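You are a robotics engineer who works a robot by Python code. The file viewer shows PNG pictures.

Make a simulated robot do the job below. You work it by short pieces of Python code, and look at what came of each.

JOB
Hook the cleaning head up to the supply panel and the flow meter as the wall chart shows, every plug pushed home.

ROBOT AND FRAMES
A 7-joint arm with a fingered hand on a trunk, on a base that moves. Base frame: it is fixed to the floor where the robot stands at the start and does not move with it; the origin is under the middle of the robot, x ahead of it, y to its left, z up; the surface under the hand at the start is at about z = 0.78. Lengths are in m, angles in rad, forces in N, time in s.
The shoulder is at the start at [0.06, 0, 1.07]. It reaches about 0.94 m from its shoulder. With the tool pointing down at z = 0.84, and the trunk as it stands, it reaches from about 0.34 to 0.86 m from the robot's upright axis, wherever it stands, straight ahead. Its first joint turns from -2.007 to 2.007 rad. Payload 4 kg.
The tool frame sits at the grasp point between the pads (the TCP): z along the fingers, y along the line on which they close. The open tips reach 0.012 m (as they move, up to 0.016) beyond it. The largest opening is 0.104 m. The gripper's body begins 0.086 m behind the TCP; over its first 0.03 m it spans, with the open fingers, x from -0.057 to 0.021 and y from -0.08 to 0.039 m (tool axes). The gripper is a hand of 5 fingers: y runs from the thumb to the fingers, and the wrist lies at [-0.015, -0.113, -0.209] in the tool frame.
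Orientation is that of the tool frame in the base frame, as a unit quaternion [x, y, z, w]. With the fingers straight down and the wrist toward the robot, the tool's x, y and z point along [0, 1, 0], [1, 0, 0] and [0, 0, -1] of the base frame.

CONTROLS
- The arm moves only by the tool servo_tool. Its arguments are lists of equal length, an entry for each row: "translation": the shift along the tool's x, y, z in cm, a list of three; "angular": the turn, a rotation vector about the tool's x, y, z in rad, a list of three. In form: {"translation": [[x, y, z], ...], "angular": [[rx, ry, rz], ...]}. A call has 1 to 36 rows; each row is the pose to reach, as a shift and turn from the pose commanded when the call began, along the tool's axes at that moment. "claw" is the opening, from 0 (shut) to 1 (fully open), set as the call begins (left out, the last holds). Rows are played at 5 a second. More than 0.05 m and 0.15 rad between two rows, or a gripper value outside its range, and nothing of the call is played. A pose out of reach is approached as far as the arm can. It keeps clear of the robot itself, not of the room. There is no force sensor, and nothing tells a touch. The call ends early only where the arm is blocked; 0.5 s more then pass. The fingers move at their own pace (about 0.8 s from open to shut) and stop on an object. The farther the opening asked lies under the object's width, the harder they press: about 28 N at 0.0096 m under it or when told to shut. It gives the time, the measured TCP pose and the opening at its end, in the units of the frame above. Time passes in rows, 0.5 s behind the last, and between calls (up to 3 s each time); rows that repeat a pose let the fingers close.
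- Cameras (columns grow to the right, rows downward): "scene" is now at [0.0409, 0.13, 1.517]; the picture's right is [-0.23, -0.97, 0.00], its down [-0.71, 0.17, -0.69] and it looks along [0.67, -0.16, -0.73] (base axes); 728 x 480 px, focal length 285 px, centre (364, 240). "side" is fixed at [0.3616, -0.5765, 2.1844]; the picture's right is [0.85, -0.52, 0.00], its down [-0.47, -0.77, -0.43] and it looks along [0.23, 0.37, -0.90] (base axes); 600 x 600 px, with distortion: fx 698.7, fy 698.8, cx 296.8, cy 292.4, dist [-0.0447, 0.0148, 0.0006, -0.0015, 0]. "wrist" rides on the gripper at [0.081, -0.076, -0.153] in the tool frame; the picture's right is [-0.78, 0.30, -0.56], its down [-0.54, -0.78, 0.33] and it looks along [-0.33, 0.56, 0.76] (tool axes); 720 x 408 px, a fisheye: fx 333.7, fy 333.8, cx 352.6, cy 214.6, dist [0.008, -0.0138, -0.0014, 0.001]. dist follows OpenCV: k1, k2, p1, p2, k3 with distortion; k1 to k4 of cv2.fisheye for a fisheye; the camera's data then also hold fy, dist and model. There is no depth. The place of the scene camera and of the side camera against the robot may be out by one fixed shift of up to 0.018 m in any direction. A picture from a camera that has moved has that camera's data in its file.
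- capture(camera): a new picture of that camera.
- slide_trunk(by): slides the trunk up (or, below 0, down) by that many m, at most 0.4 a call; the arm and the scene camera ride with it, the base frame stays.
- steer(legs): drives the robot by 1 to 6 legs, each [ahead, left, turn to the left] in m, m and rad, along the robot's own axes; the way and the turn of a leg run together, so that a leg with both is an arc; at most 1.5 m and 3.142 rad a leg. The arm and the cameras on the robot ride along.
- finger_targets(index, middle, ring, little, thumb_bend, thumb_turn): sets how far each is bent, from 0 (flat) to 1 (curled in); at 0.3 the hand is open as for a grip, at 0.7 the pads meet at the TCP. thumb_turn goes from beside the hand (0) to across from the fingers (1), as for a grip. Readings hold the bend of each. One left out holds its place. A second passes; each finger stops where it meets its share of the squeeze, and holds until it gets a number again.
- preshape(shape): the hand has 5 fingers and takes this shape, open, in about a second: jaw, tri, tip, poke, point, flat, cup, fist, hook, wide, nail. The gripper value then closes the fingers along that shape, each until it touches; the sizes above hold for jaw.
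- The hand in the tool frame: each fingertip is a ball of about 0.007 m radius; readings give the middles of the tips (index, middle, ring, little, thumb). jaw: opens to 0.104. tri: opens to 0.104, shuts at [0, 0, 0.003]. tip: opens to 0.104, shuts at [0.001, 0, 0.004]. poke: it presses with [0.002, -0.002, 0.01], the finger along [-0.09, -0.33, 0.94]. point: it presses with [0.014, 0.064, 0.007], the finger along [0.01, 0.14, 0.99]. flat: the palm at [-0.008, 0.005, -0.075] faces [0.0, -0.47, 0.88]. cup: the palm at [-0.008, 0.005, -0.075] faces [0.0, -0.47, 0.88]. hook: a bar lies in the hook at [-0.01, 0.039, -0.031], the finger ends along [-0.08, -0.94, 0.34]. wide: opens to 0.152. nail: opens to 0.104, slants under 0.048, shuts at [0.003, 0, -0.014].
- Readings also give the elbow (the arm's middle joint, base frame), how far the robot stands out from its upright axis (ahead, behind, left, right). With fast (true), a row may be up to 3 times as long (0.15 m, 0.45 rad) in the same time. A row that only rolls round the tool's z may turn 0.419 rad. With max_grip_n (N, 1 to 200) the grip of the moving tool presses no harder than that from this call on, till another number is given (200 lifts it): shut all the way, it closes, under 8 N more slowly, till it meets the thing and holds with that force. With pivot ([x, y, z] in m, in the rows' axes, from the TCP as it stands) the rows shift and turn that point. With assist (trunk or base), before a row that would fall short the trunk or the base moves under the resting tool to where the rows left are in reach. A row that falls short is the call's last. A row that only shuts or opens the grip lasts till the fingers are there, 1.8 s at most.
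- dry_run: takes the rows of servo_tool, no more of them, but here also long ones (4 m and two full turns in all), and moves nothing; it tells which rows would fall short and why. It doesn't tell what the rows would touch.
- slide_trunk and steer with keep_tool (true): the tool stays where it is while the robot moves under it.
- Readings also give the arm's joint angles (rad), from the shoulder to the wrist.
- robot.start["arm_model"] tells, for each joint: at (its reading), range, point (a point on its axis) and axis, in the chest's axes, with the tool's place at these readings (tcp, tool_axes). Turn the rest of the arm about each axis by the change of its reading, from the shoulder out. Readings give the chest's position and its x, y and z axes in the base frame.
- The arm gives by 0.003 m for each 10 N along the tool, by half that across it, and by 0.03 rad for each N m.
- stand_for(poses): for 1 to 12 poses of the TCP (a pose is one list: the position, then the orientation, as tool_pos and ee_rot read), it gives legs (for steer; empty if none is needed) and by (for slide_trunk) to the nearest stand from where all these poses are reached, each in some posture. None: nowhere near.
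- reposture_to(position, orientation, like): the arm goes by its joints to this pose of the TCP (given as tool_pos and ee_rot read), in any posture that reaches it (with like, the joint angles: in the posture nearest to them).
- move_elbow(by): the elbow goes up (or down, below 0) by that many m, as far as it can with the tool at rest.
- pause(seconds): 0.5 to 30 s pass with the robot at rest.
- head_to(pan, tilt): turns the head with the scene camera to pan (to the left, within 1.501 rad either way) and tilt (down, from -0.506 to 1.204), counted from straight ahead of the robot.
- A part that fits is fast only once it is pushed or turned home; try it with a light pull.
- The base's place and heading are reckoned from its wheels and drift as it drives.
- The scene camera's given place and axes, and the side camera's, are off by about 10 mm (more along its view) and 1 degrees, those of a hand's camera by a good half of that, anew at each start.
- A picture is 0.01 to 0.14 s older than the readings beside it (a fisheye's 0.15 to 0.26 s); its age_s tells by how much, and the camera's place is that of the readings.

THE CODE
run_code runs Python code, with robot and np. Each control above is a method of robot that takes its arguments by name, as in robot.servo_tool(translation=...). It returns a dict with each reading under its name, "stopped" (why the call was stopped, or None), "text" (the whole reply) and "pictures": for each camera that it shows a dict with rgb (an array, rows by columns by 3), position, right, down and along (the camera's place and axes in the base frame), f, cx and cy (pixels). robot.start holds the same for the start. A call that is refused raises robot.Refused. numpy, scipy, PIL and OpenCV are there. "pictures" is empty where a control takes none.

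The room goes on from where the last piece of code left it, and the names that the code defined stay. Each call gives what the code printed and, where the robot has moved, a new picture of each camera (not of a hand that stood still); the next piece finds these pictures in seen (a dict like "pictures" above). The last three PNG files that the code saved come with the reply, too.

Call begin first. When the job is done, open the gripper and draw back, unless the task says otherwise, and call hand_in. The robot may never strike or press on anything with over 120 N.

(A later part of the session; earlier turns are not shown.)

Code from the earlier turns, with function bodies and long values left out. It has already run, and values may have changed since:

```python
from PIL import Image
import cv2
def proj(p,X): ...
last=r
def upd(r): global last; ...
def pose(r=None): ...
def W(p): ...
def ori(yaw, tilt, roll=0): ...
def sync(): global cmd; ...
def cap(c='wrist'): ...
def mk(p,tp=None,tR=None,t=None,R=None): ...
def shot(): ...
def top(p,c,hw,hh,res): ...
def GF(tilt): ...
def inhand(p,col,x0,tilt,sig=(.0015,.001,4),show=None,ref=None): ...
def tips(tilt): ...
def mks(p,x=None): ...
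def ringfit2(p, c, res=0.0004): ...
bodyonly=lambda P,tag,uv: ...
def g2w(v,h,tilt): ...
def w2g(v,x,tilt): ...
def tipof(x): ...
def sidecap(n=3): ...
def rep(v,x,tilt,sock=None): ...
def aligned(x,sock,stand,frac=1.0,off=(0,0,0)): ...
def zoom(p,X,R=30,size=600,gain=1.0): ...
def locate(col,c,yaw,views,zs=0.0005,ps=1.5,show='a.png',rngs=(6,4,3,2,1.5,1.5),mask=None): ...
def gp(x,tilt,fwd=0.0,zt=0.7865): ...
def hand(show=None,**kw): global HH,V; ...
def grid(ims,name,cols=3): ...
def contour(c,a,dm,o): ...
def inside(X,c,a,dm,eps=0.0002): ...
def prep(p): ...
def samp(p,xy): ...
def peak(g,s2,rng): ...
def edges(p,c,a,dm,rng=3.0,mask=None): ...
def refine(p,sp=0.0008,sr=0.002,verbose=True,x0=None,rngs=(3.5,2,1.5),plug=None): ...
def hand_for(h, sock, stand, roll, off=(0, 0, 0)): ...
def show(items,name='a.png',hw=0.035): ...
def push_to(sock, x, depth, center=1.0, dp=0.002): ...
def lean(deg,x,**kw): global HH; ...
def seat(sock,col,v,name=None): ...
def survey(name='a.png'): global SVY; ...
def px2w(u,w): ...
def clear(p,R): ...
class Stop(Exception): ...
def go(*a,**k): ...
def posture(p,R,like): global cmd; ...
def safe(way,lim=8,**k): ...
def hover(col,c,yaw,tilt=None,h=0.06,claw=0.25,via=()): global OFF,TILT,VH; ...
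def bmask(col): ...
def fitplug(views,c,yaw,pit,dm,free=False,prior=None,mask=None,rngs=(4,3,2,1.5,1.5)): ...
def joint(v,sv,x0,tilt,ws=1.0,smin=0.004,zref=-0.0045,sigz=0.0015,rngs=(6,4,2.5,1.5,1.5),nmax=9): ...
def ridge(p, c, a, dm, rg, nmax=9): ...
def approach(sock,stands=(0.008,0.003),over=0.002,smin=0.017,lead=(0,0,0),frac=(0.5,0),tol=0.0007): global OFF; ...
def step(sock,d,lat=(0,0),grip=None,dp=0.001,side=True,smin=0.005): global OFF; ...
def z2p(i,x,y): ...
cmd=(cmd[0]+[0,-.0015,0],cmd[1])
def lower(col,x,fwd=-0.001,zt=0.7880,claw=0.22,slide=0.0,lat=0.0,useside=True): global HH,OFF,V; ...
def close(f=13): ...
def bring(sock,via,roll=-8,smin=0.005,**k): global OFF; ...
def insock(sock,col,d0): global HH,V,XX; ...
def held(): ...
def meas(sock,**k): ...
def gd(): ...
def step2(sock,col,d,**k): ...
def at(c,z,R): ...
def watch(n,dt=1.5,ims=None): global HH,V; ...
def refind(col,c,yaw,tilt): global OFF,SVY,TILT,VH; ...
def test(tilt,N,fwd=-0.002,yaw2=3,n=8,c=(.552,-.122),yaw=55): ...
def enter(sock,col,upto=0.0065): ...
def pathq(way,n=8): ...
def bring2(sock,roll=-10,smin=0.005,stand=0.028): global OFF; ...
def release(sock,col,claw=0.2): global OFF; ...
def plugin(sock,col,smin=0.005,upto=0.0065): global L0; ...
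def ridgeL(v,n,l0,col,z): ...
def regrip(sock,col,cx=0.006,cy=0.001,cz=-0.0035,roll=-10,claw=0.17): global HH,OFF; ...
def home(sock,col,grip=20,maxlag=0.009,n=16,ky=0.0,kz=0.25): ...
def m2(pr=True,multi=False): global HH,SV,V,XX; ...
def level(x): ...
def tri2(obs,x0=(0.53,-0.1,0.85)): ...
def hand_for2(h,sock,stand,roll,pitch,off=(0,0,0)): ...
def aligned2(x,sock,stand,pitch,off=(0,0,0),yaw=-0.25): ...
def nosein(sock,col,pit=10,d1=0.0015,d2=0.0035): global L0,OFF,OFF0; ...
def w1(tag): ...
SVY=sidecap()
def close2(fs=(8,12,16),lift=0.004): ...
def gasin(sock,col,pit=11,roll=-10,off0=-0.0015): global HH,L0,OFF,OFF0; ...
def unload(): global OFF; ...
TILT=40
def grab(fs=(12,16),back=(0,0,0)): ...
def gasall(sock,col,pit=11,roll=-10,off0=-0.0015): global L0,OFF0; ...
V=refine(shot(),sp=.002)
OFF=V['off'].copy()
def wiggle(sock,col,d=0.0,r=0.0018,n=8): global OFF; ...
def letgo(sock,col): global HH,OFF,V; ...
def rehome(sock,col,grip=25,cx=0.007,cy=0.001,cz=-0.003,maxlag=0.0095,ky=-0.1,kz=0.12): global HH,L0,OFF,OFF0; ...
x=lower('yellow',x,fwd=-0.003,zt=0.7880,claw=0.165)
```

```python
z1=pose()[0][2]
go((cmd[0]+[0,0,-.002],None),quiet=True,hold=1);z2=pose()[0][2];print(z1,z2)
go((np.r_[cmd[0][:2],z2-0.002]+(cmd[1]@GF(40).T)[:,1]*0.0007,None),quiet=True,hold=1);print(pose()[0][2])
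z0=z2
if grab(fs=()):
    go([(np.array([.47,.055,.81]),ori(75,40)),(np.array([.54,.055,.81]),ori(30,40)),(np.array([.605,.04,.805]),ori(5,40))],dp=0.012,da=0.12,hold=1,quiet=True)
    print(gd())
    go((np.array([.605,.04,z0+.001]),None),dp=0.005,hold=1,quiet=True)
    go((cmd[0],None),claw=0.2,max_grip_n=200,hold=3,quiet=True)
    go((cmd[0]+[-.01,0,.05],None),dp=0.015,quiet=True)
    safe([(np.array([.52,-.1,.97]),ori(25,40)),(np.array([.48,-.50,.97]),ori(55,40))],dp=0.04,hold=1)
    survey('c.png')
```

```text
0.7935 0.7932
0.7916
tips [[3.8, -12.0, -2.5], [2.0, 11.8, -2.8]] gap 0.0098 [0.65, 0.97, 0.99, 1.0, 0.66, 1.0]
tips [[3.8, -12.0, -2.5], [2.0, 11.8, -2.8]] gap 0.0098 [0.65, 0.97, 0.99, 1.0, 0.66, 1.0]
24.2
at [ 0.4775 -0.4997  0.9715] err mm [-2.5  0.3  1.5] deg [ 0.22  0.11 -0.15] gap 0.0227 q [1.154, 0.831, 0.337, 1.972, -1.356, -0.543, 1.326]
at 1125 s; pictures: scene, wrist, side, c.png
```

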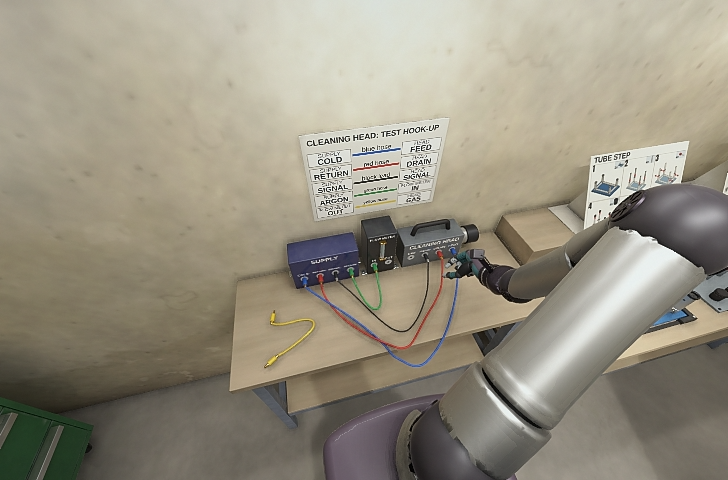

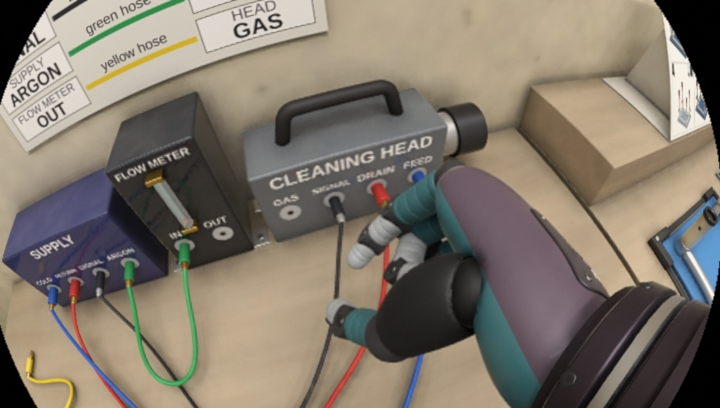

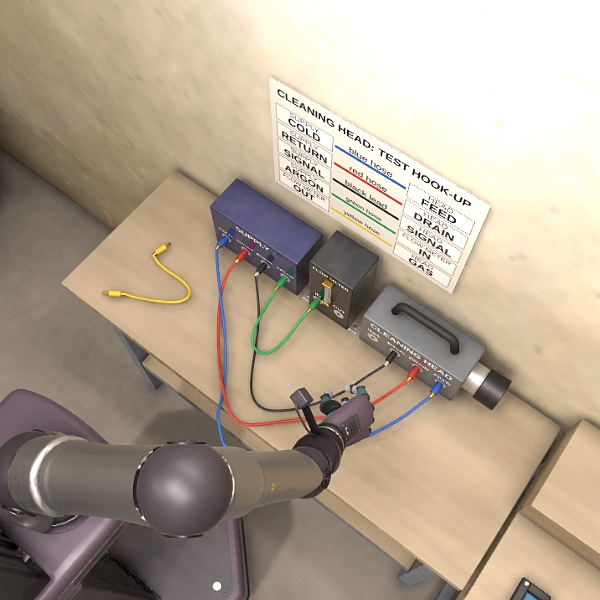

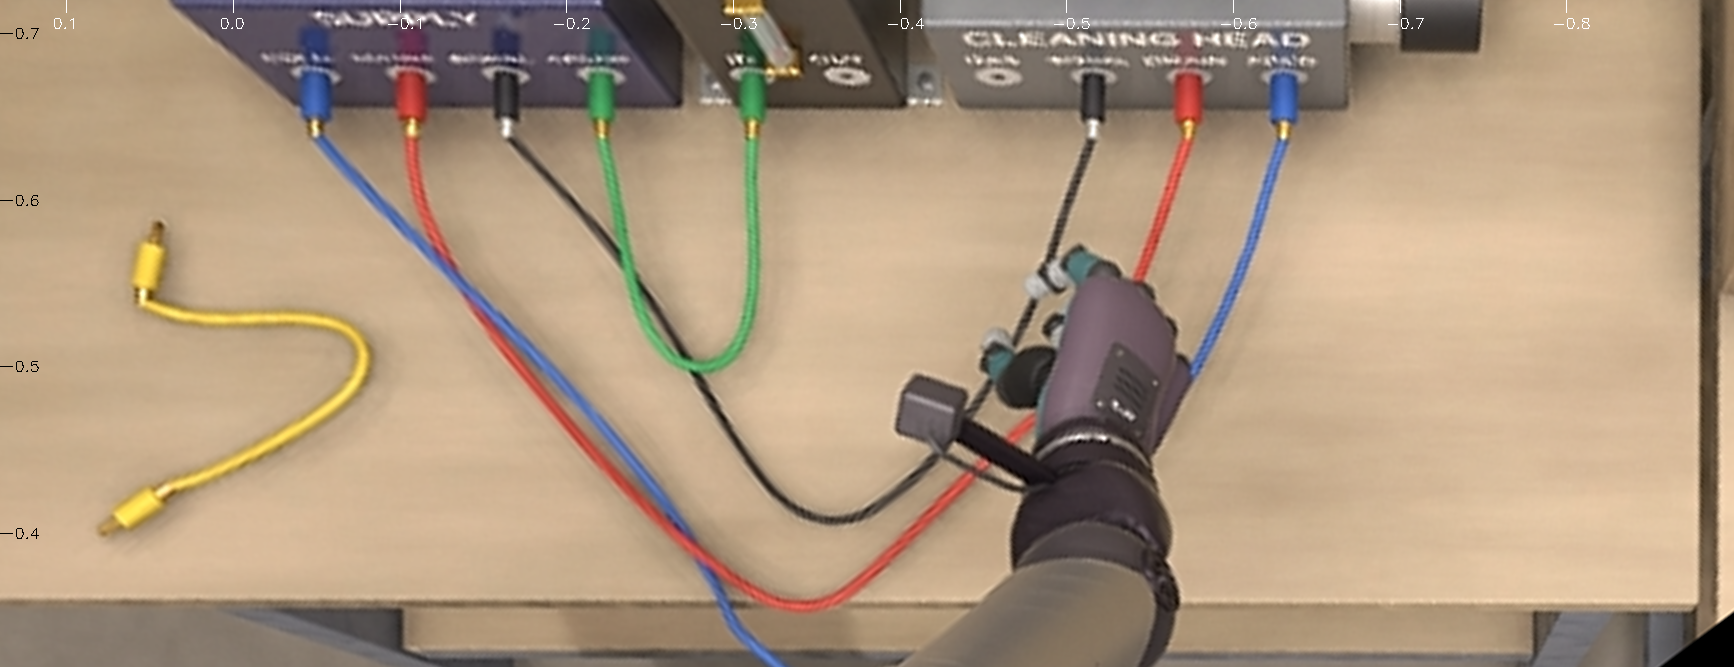

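```python
x=hover('yellow',(0.415,0.058),122,tilt=40,via=[(np.array([.47,-.25,.98]),ori(70,40))],claw=0.18)
x=lower('yellow',x,fwd=-0.003,zt=0.7880,claw=0.17)
print(cmd[0],pose()[0])
Image.fromarray(np.hstack([zoom(V,V['ep']+[0,0,-.003],80,600,gain=1.1),cv2.resize(top(SVY,(0.52,0.06,.788),.2,.2,.0005),(600,600))])).save('a.png')
pathq([(np.array([.46,.10,.80]),ori(85,40)),(np.array([.52,.115,.80]),ori(45,40)),(np.array([.585,.10,.80]),ori(10,40))])
```

```text
clear [229.  89. 122.  99.  98. 172.  80.  71.] [169.  29.  62.  39.  38. 112.  20.  11.]
at [0.4282 0.0358 0.851 ] err mm [-1.7  0.7  1.8] deg [-0.04  0.08  0.  ] gap 0.0178 q [0.211, 1.3, 0.59, 1.859, -1.059, -0.37, 0.642]
refine ['COLD', 'RETURN'] [-0.3  0.3  0.4 -0.6 -0.2  0.2] med 0.11
plug [  0.4161   0.0561   0.7866 123.6316   0.3763] res 0.28 116
refine ['COLD'] [-0.2  0.5  0.5 -0.6 -0.3  0.5] med 0.11
tips [[1.6, -16.7, -3.1], [2.0, 17.2, -1.9]] gap 0.0178 [0.62, 0.93, 0.95, 0.96, 0.64, 1.0]
plug [  0.4168   0.0564   0.7859 125.2575   2.2134] res 0.26 124
at [0.4203 0.0526 0.792 ] err mm [-0.1  0.7  1.8] deg [-0.01  0.12 -0.44] gap 0.0179 q [0.148, 1.471, 0.557, 1.723, -1.138, -0.389, 0.63]
refine ['COLD'] [-0.2  0.2  0.6 -0.6 -0.4  0.2] med 0.06
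tips [[1.6, -16.7, -3.1], [2.0, 17.2, -1.9]] gap 0.0178 [0.62, 0.93, 0.95, 0.96, 0.63, 1.0]
plug [  0.4165   0.055    0.7869 124.2175   0.5214] res 0.19 65
in grip frame [ 4.5  1.3 -3.8] [-1.1  0.6] tcp [0.4202 0.0521 0.7907]
[0.4204 0.0519 0.7902] [0.4204 0.0524 0.7917]
  q [-0.69  1.3   0.    1.79  0.07 -0.86  0.94] err 0.0
  q [-0.91  1.35  0.01  1.48  1.24 -0.78  0.57] err 0.0
  q [-0.9   1.54  0.01  0.9   2.03 -1.09  0.13] err 0.0
  min|q6| 0.39 maxstep 0.43
at 1135 s; pictures: scene, wrist, side, a.png
```

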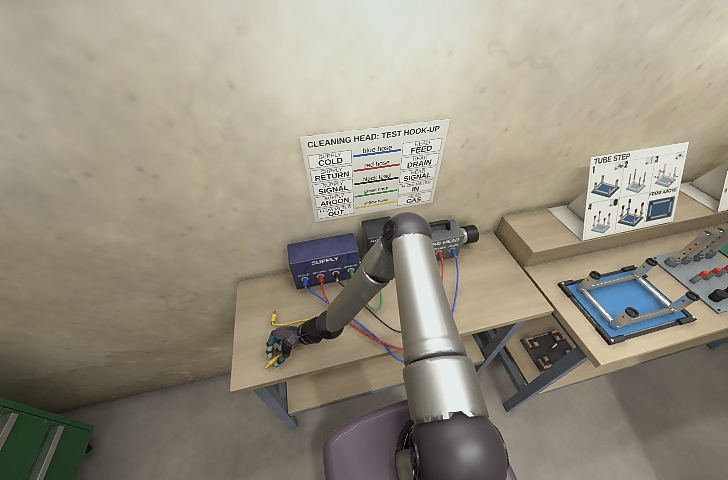

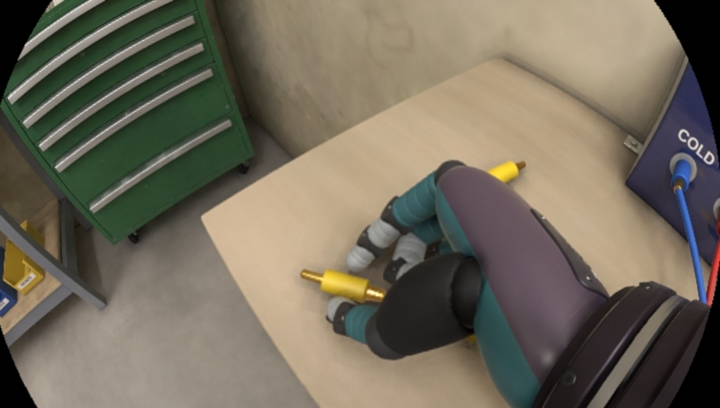

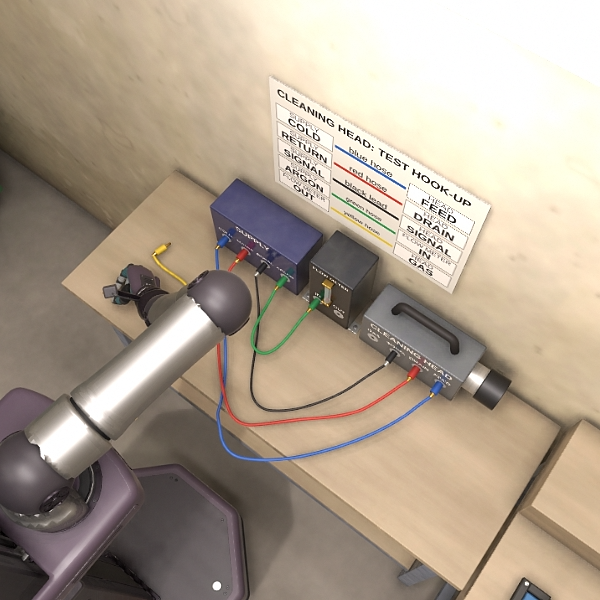

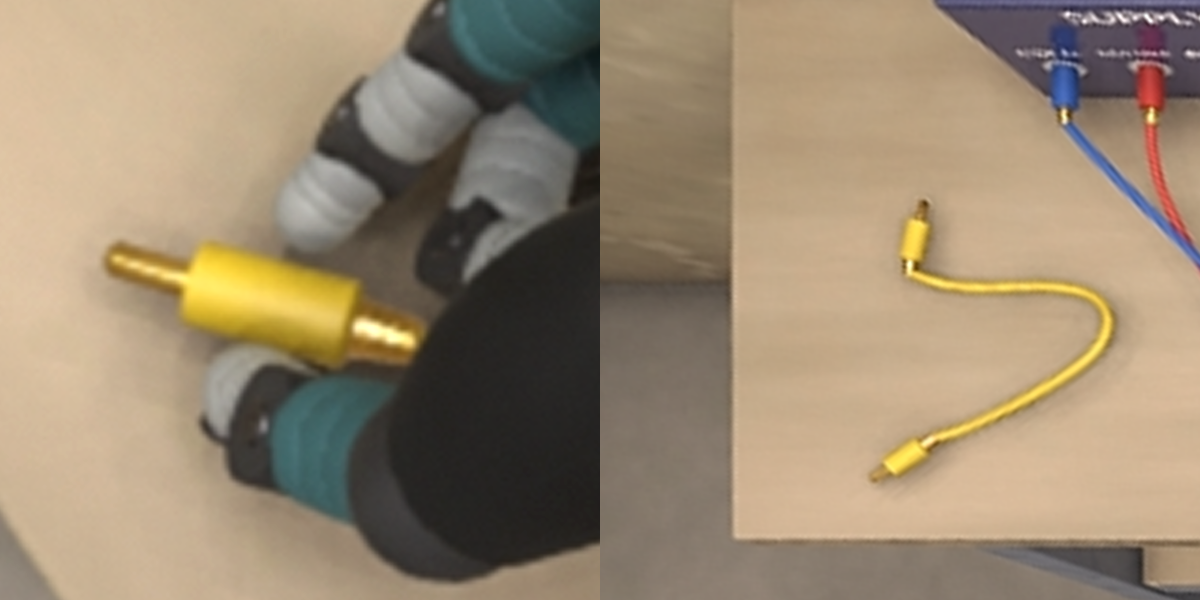

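```python
c0=cmd
go((cmd[0]+[0,0,.004],None),quiet=True)
c1=cmd
upd(robot.move_elbow(by=0.05));print(last['joint angles']);cmd=c1
print(pose()[0]-cmd[0])
sync();print(cmd[0]-c1[0])
go(c0,hold=1)
V=refine(shot(),sp=0.001);x2=locate('yellow',x,x[3],[V],zs=.0003,ps=1,rngs=(5,3,2,1.5),mask=bmask('yellow'));HH=w2g(V,x2,TILT);print((HH[:3]*1000).round(1),HH[3:5])
```

```text
[-0.202, 1.318, 0.173, 1.737, -1.086, -0.724, 0.949]
[-0.0009  0.0009  0.0012]
[-0.0009  0.0009  0.0012]
at [0.4206 0.0519 0.7916] err mm [ 0.2 -0.1  1.4] deg [0.02 0.18 0.2 ] gap 0.0176 q [-0.201, 1.33, 0.171, 1.721, -1.107, -0.723, 0.962]
refine ['COLD'] [ 0.2  1.5  0.7 -0.9 -0.4  1.7] med 0.11
plug [  0.416    0.0572   0.7869 124.1673   0.6473] res 0.17 64
[ 5.8  1.6 -3.9] [-1.1858  0.7012]
at 1139 s; pictures: scene, wrist, side, a.png
```

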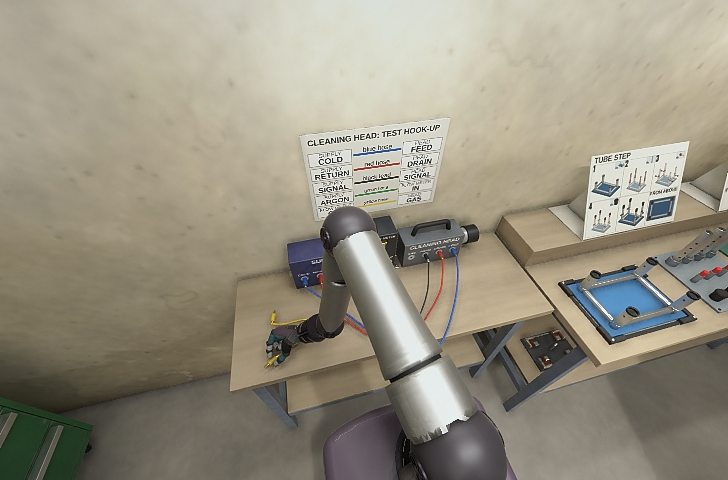

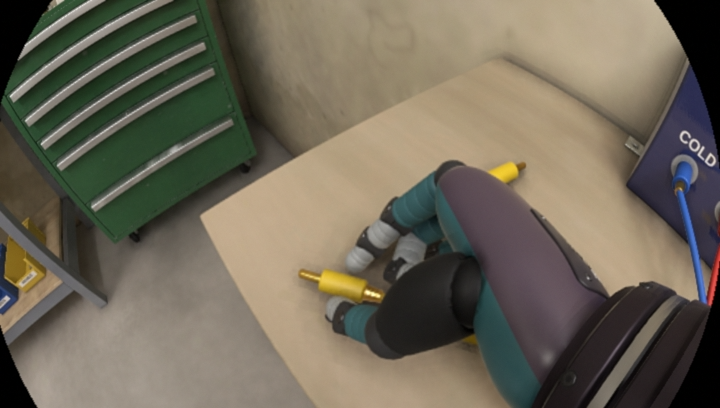

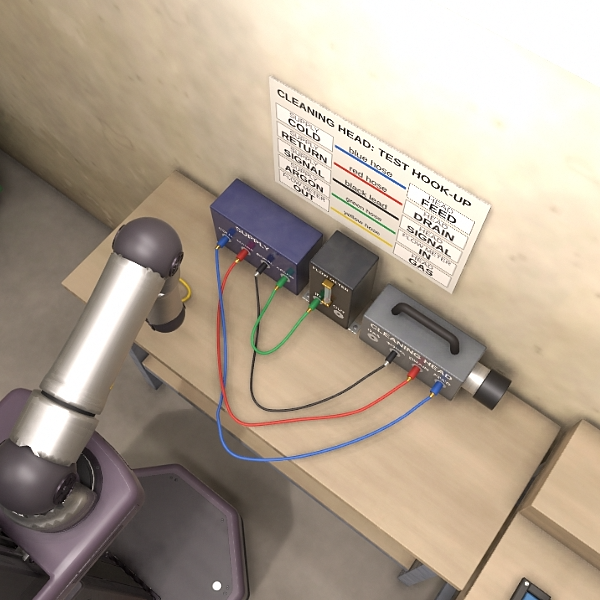

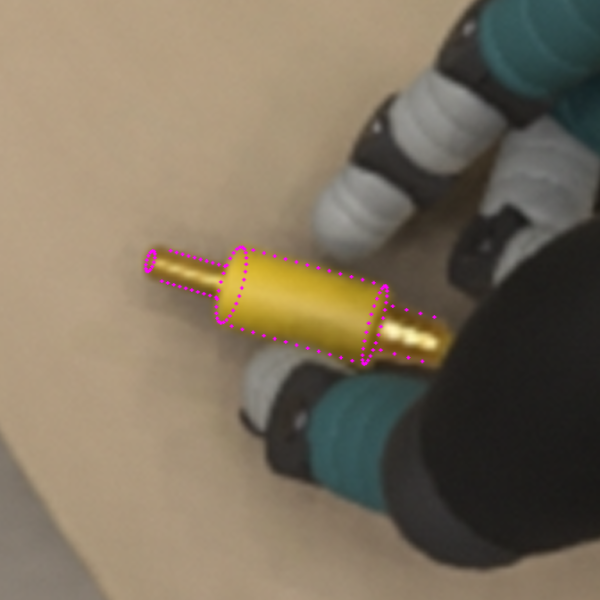

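```python
go((cmd[0]+(cmd[1]@GF(40).T)[:,1]*0.001+[0,0,-.0003],None),quiet=True)
if grab(fs=()):
    for w in [[(np.array([.465,.09,.798]),ori(85,40))],[(np.array([.525,.105,.798]),ori(45,40))],[(np.array([.585,.10,.798]),ori(8,40))]]:
        go(w,dp=0.012,da=0.12,quiet=True);print(gd())
        if not held(): break
    go((np.r_[cmd[0][:2],0.7925],None),dp=0.005,hold=1,quiet=True)
    go((cmd[0],None),claw=0.2,max_grip_n=200,hold=3,quiet=True)
    go((cmd[0]+[-.01,0,.05],None),dp=0.015,quiet=True)
    safe([(np.array([.52,-.1,.97]),ori(25,40)),(np.array([.48,-.45,.97]),ori(45,40))],dp=0.04,hold=1)
    survey('c.png')
```

```text
tips [[2.7, -9.7, -2.3], [2.7, 14.8, -2.7]] gap 0.0068 [0.66, 0.99, 1.0, 1.0, 0.65, 1.0]
tips [[2.7, -9.7, -2.3], [2.7, 14.8, -2.7]] gap 0.0068 [0.66, 0.99, 1.0, 1.0, 0.65, 1.0]
23.8
23.8
23.8
at [ 0.4815 -0.4501  0.9684] err mm [ 1.5 -0.1 -1.6] deg [-0.12  0.02 -0.04] gap 0.0212 q [0.859, 0.756, 0.157, 2.166, -0.75, -0.674, 1.04]
at 1156 s; pictures: scene, wrist, side, c.png
```

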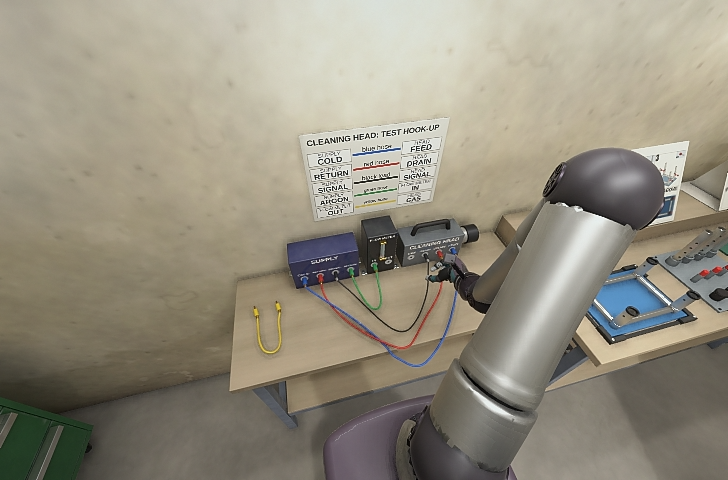

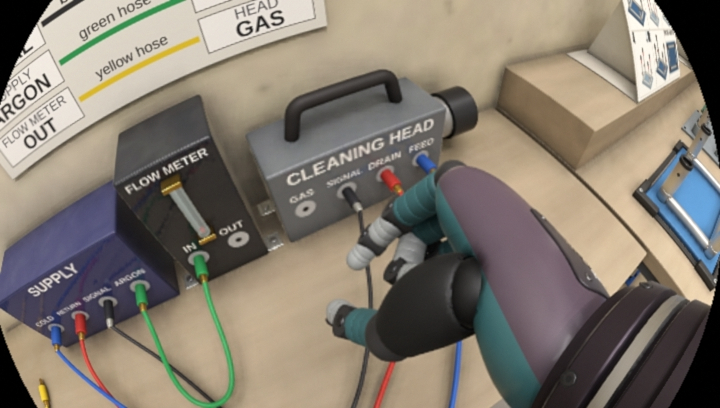

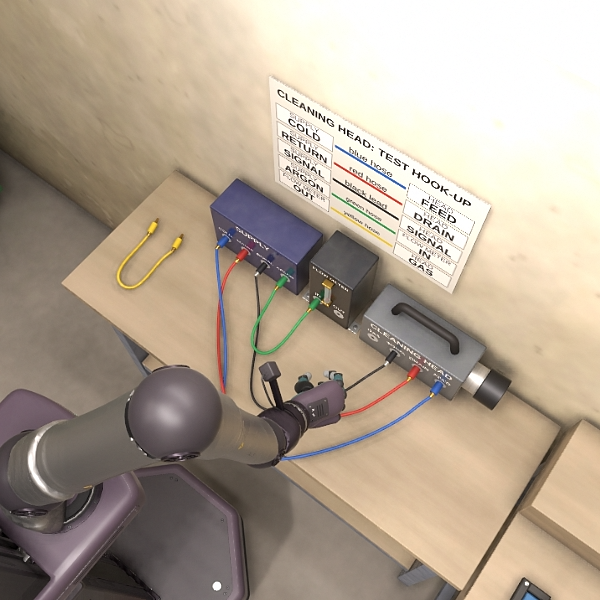

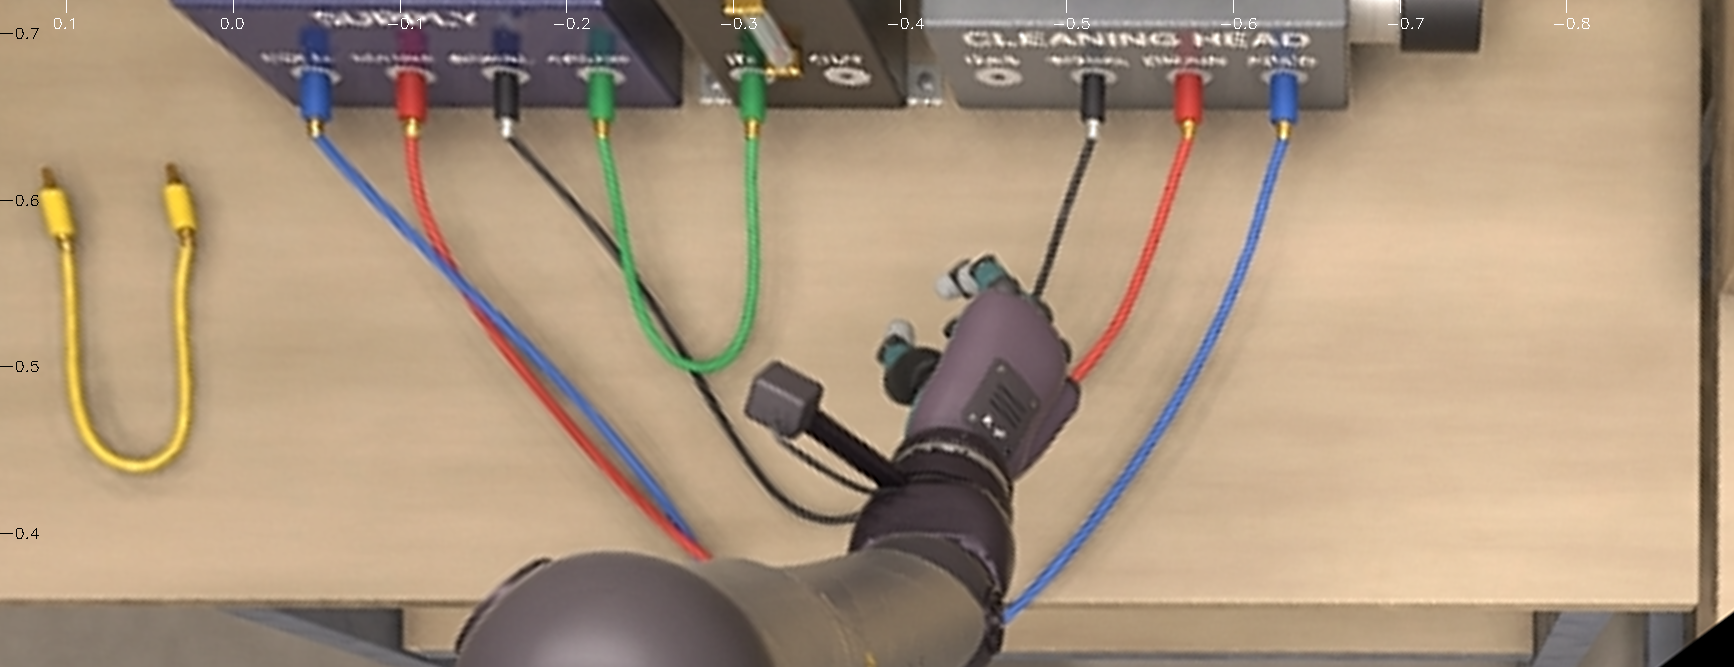

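```python
x=hover('yellow',(0.595,0.032),11,tilt=40,via=[(np.array([.52,-.1,.97]),ori(25,40))],claw=0.18)
x=lower('yellow',x,fwd=-0.001,zt=0.7878,claw=0.17)
print(cmd[0],pose()[0])
Image.fromarray(zoom(V,V['ep']+[0,0,-.003],80,600,gain=1.1)).save('a.png')
wayY=[(np.array([0.565,0.045,0.93]),ori(10,40)),(np.array([0.54,0.055,1.05]),ori(10,40)),(np.array([0.535,0.05,1.18]),ori(10,40)),(np.array([0.535,-0.408,1.18]),ori(8,40))]
pathq(wayY+[(np.array([0.538,-0.408,1.096]),ori(8,40)),(np.array([0.555,-0.445,0.90]),ori(5,40)),(np.array([0.575,-0.455,0.80]),ori(0,40))])
```

```text
clear [200.  89. 122.  99.  98. 172.  80.  71.] [165.  29.  62.  39.  38. 112.  20.  11.]
at [0.5687 0.0273 0.8503] err mm [0.4 1.  1.1] deg [0.14 0.02 0.25] gap 0.0168 q [-0.55, 1.326, 0.424, 1.365, 1.506, -1.246, 0.361]
refine ['COLD', 'RETURN', 'SSIG', 'ARGON'] [ 0.7  0.8 -0.4  0.1 -0.1  0.5] med 0.13
plug [ 0.5943  0.0314  0.7879 12.2379 -1.3127] res 0.2 114
refine ['COLD', 'RETURN', 'SSIG', 'ARGON'] [ 0.6  0.5 -0.  -1.1 -0.2  1.2] med 0.14
tips [[2.7, -16.0, -3.5], [1.4, 16.9, -2.2]] gap 0.0168 [0.62, 0.93, 0.95, 0.96, 0.64, 1.0]
plug [ 0.5945  0.0312  0.788  13.1499 -1.9533] res 0.23 123
at [0.5912 0.0304 0.7932] err mm [0.3 0.9 2.7] deg [-0.16  0.1   0.01] gap 0.017 q [-0.56, 1.482, 0.387, 1.199, 1.45, -1.182, 0.326]
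refine ['COLD', 'RETURN', 'SSIG', 'ARGON'] [ 0.8  0.6  0.7 -2.1 -0.3  0.4] med 0.12
tips [[2.7, -16.0, -3.5], [3.3, 16.3, -1.8]] gap 0.0176 [0.62, 0.93, 0.95, 0.96, 0.63, 1.0]
plug [ 0.5951  0.0308  0.7868 13.1672 -0.8768] res 0.31 60
in grip frame [ 3.4 -0.1 -4.4] [-0.  -0.9] tcp [0.5917 0.0302 0.7912]
[0.5909 0.0295 0.7905] [0.5909 0.0306 0.7929]
  q [-0.86  1.1   0.    1.4   1.98 -1.04  0.19] err 0.0
  q [-0.91  0.82  0.    1.5   2.09 -1.15  0.03] err 0.0
  q [-0.91  0.59  0.    1.46  2.18 -1.3  -0.22] err 0.0
  q [ 0.15  0.13 -0.01  2.11  1.7  -0.43 -0.41] err 0.0
  q [ 0.16  0.35  0.    2.17  1.13 -0.48  0.22] err 0.0
  q [ 0.23  0.99  0.    1.99  0.62 -0.77  0.83] err 0.0
  q [ 0.21  1.3   0.    1.73  0.71 -0.82  0.85] err 0.0
  min|q6| 0.43 maxstep 0.31
at 1165 s; pictures: scene, wrist, side, a.png
```

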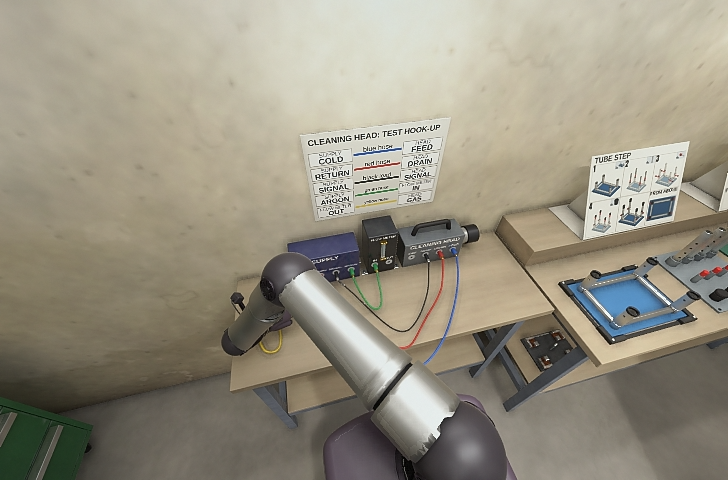

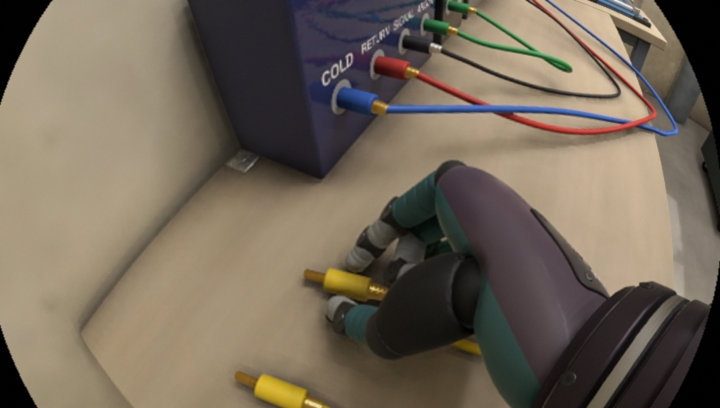

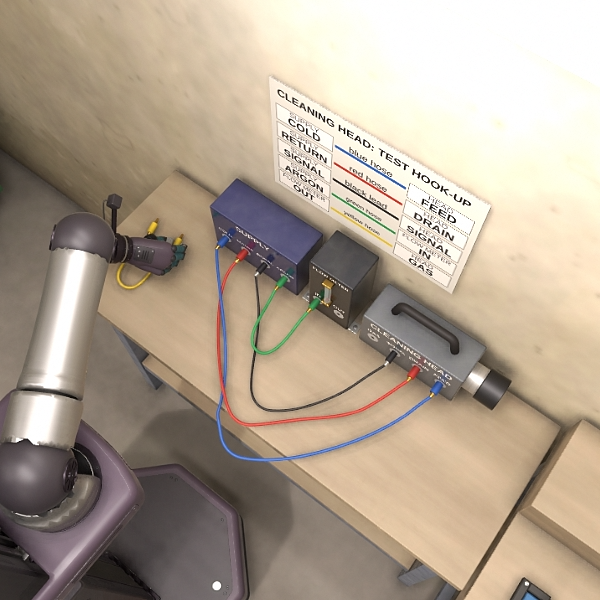

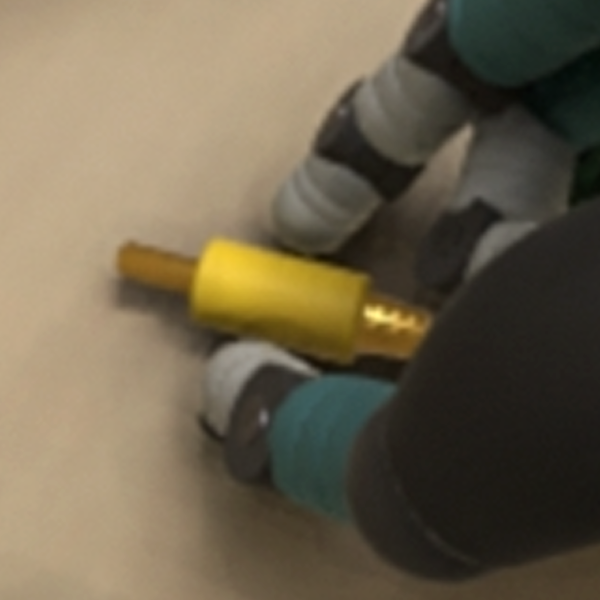

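```python
wayY[-1]=(np.array([0.535,-0.408,1.18]),ori(0,40,-8))
pathq(wayY+[(np.array([0.538,-0.408,1.096]),ori(0,40,-8)),(np.array([0.555,-0.445,0.90]),ori(0,40,-5)),(np.array([0.575,-0.455,0.80]),ori(0,40))])
go((cmd[0]+[-.002,0,.0008],None),quiet=True,hold=0)
if grab(fs=()):
    safe(wayY[:3],dp=0.017,hold=1,quiet=True);print(gd(),last['joint angles'])
    if held():
        safe(wayY[3:],dp=0.02,hold=2,quiet=True);print(gd(),last['joint angles'])
        V=mk(cap());S=sidecap(1)
        Image.fromarray(np.hstack([zoom(V,pose()[0]+[0,0,-.003],55,450,gain=1.2),zoom(S,np.array([0.53,-0.40,0.95]),110,450)])).save('a.png')
```

```text
q [-0.86  1.1   0.    1.4   1.98 -1.04  0.19] err 0.0
  q [-0.91  0.82  0.    1.5   2.09 -1.15  0.03] err 0.0
  q [-0.91  0.59  0.    1.46  2.18 -1.3  -0.22] err 0.0
  q [ 0.02  0.2  -0.01  2.1   1.62 -0.72 -0.22] err 0.0
  q [ 0.03  0.42  0.    2.15  1.32 -0.75  0.18] err 0.0
  q [ 0.16  1.02  0.    1.96  0.83 -0.87  0.74] err 0.0
  q [ 0.21  1.3   0.    1.73  0.71 -0.82  0.85] err 0.0
  min|q6| 0.72 maxstep 0.31
tips [[3.2, -11.5, -2.8], [2.4, 12.9, -2.6]] gap 0.0025 [0.64, 0.99, 1.0, 1.0, 0.68, 1.0]
tips [[3.2, -11.5, -2.8], [2.4, 12.9, -2.6]] gap 0.0025 [0.64, 0.99, 1.0, 1.0, 0.68, 1.0]
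25.2 [-0.466, 0.681, 0.679, 1.466, 1.85, -1.552, -0.098]
25.2 [0.326, 0.206, 0.325, 2.1, 1.587, -0.784, -0.225]
at 1181 s; pictures: scene, wrist, side, a.png
```

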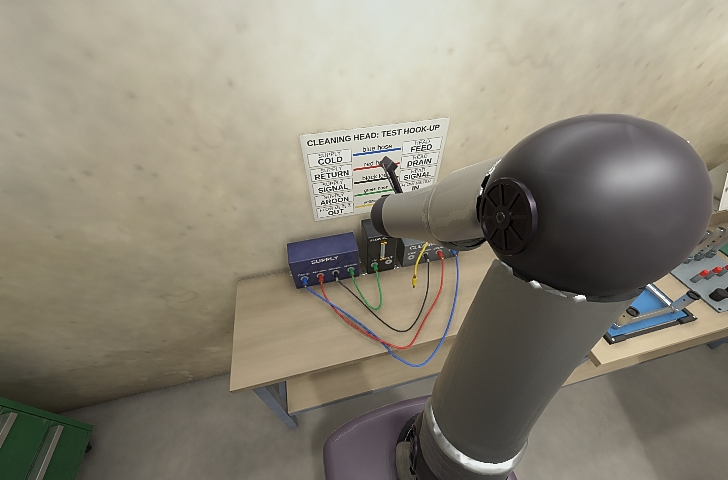

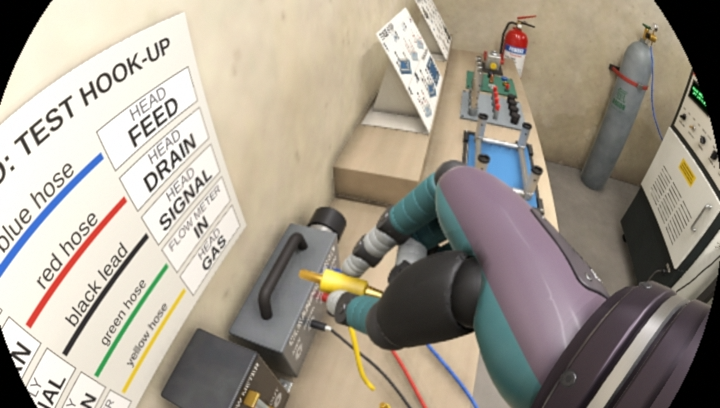

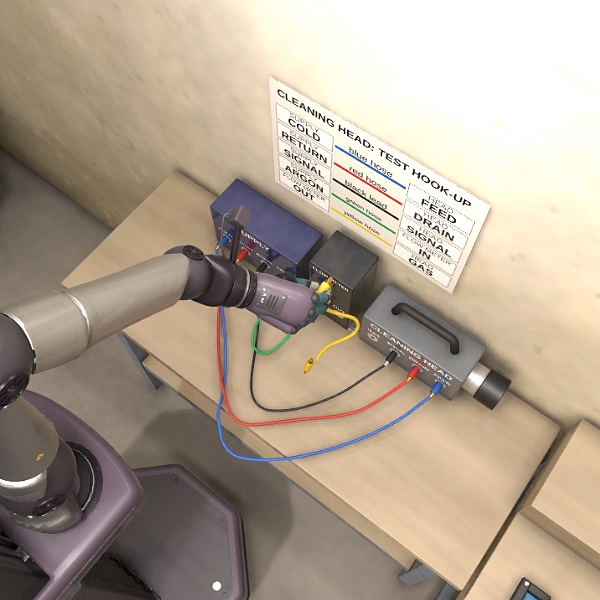

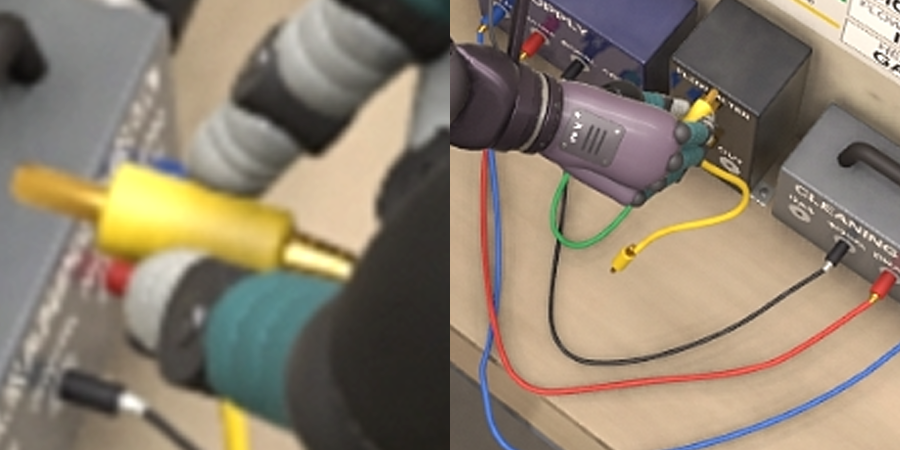

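```python
print(tri2([(V,(384,405)),(S,(308,366))]))
S1=sidecap(1);SC=W(robot.capture(camera='scene')['pictures']['scene']);V1=mk(cap())
upd(robot.pause(seconds=0.5));S2=sidecap(1)
Image.fromarray(np.hstack([zoom(s,np.array([0.53,-0.42,0.97]),60,480) for s in (S,S1,S2)])).save('a.png')
Image.fromarray(np.hstack([zoom(SC,np.array([0.53,-0.42,0.97]),50,600),zoom(V1,np.array([0.53,-0.42,1.0]),80,600)])).save('b.png')
print([proj(s,np.array([0.53,-0.42,0.97])) for s in (S2,SC)],proj(V1,np.array([0.53,-0.42,1.0])),gd(),last['clock'])
```

```text
(array([ 0.5032, -0.4085,  0.8927]), np.float64(1.6))
[array([[320.4305, 345.0119]]), array([[416.7776, 263.7325]])] [[366.144  366.3368]] 25.2 1186.1
at 1187 s; pictures: scene, wrist, side, a.png, b.png
```

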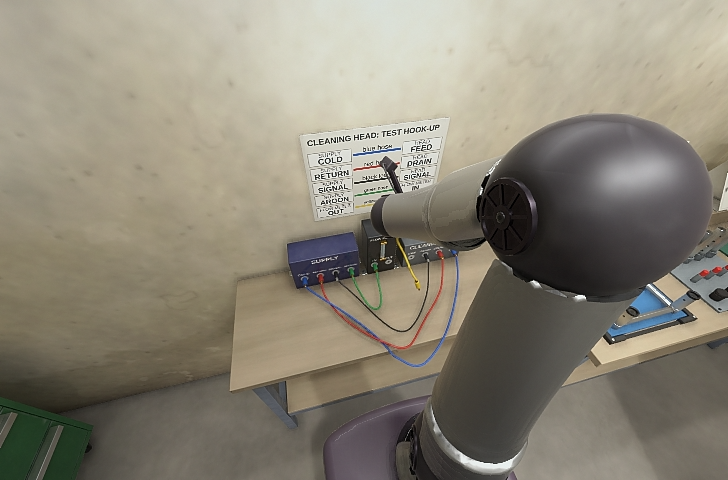

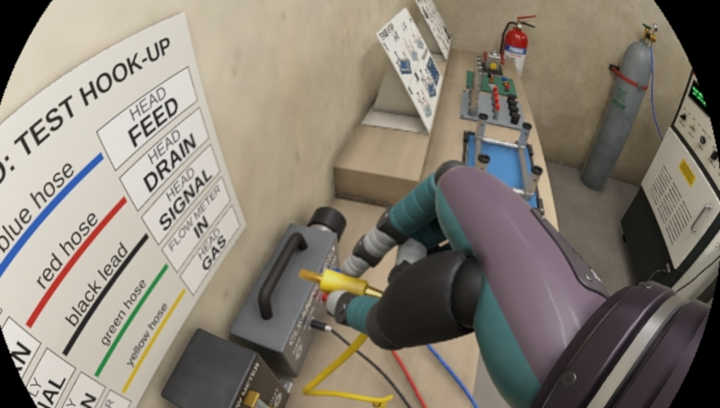

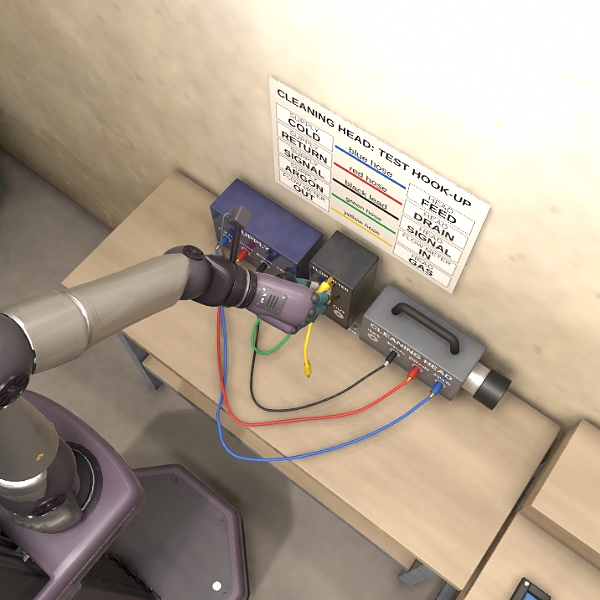

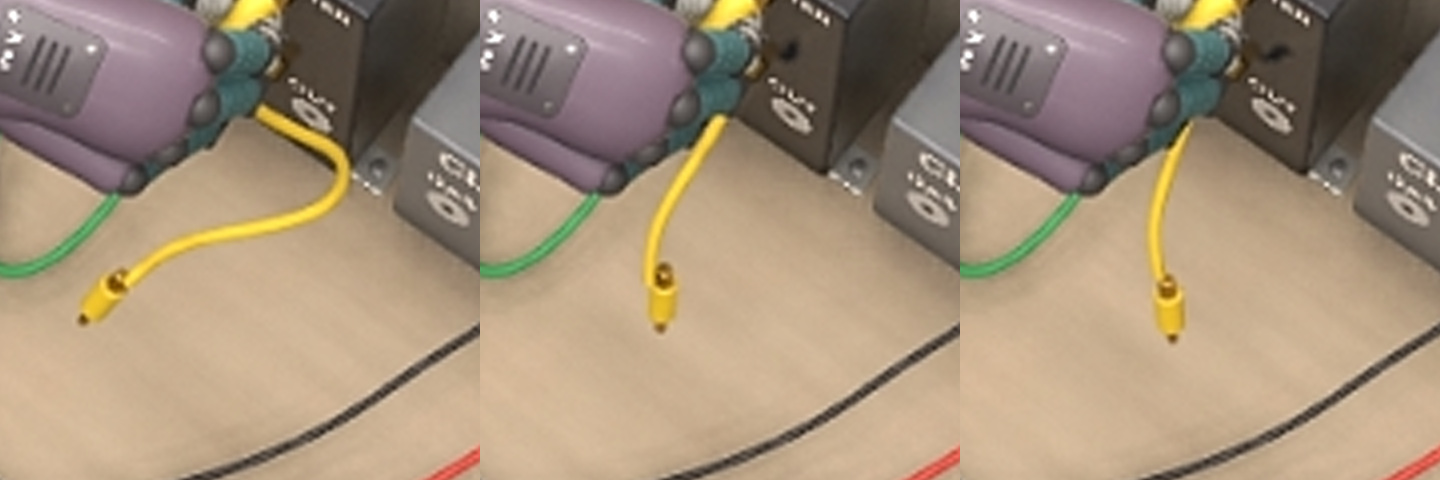

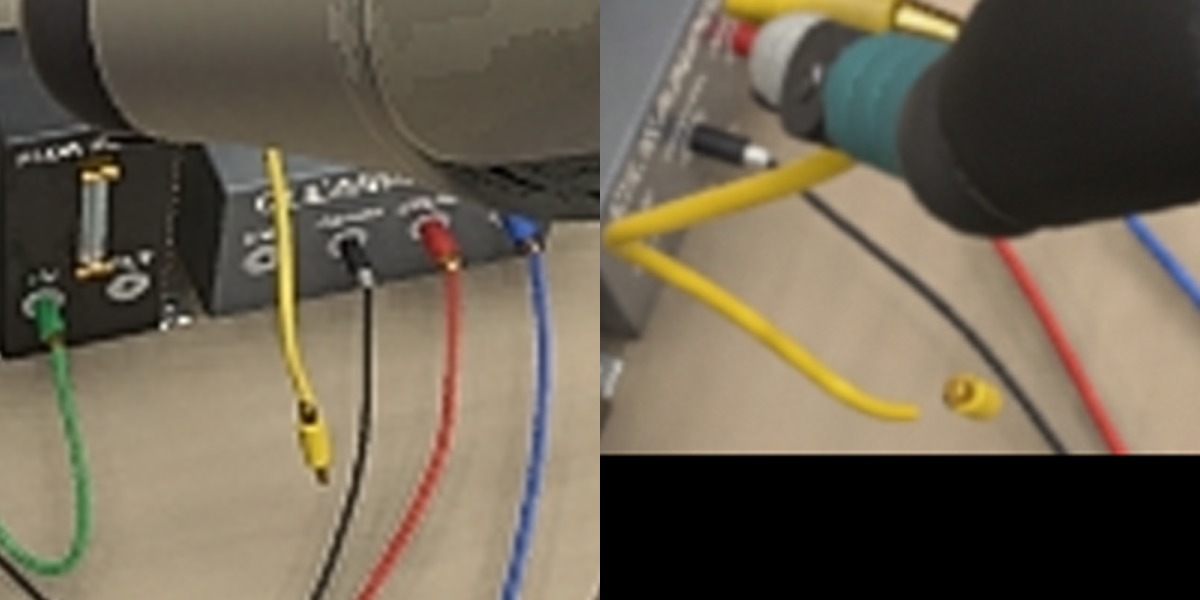

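```python
CUR=np.array([(0.03,-0.06),(0.048,-0.09),(0.062,-0.115),(0.068,-0.135),(0.055,-0.165),(0.033,-0.188),(0.01,-0.21),(-0.01,-0.235),(-0.022,-0.26),(-0.03,-0.287)])
def azim():
    J=pose()[0]+[-0.018,0,-.004];vs=[sidecap(1),mk(cap())];sc=np.zeros(72)
    for v in vs:
        im=v['rgb'].astype(float);m=(im[...,0]>1.9*im[...,2])&(im[...,1]>1.55*im[...,2])&(im[...,1]>110)&(im[...,1]>0.72*im[...,0])
        D=cv2.distanceTransform((~m).astype(np.uint8),cv2.DIST_L2,3)
        for i in range(72):
            a=np.radians(i*5);P=J+np.c_[CUR[:,0]*np.cos(a),CUR[:,0]*np.sin(a),CUR[:,1]];uv=proj(v,P).round().astype(int)
            ok=(uv[:,0]>=0)&(uv[:,0]<D.shape[1])&(uv[:,1]>=0)&(uv[:,1]<D.shape[0]);d=np.full(len(P),9.);d[ok]=D[uv[ok,1],uv[ok,0]];sc[i]+=np.minimum(d,14).mean()
    return int(np.argmin(sc))*5,sc.min().round(1),vs[0]
safe((np.array([0.55,-0.39,1.118]),None),dp=0.016,quiet=True)
ims=[];t0=last['clock']
for i in range(10):
    ph,sc,s=azim();print(last['clock'],ph,sc,gd());ims.append(zoom(s,np.array([0.53,-0.40,0.93]),60,300))
    if 110<=ph<=230 or not held() or last['clock']-t0>5: break
    upd(robot.pause(seconds=0.7))
if held() and 60<=ph<=250:
    a=np.radians(ph+12);T=np.array([0.565,-0.39]);p=T+0.038*np.array([np.cos(a),np.sin(a)])+[0.018,0]
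    safe([(np.r_[p,1.108],None),(np.r_[p,1.08],None),(np.array([0.53,-0.395,1.04]),None),(np.array([0.525,-0.405,0.99]),None)],dp=0.012,quiet=True)
    print(gd(),last['clock']);ims.append(zoom(sidecap(1),np.array([0.53,-0.40,0.88]),60,300))
Image.fromarray(np.hstack(ims[-6:])).save('a.png')
```

```text
1192.4 140 9.6 24.4
24.1 1197.1
at 1197 s; pictures: scene, wrist, side, a.png
```

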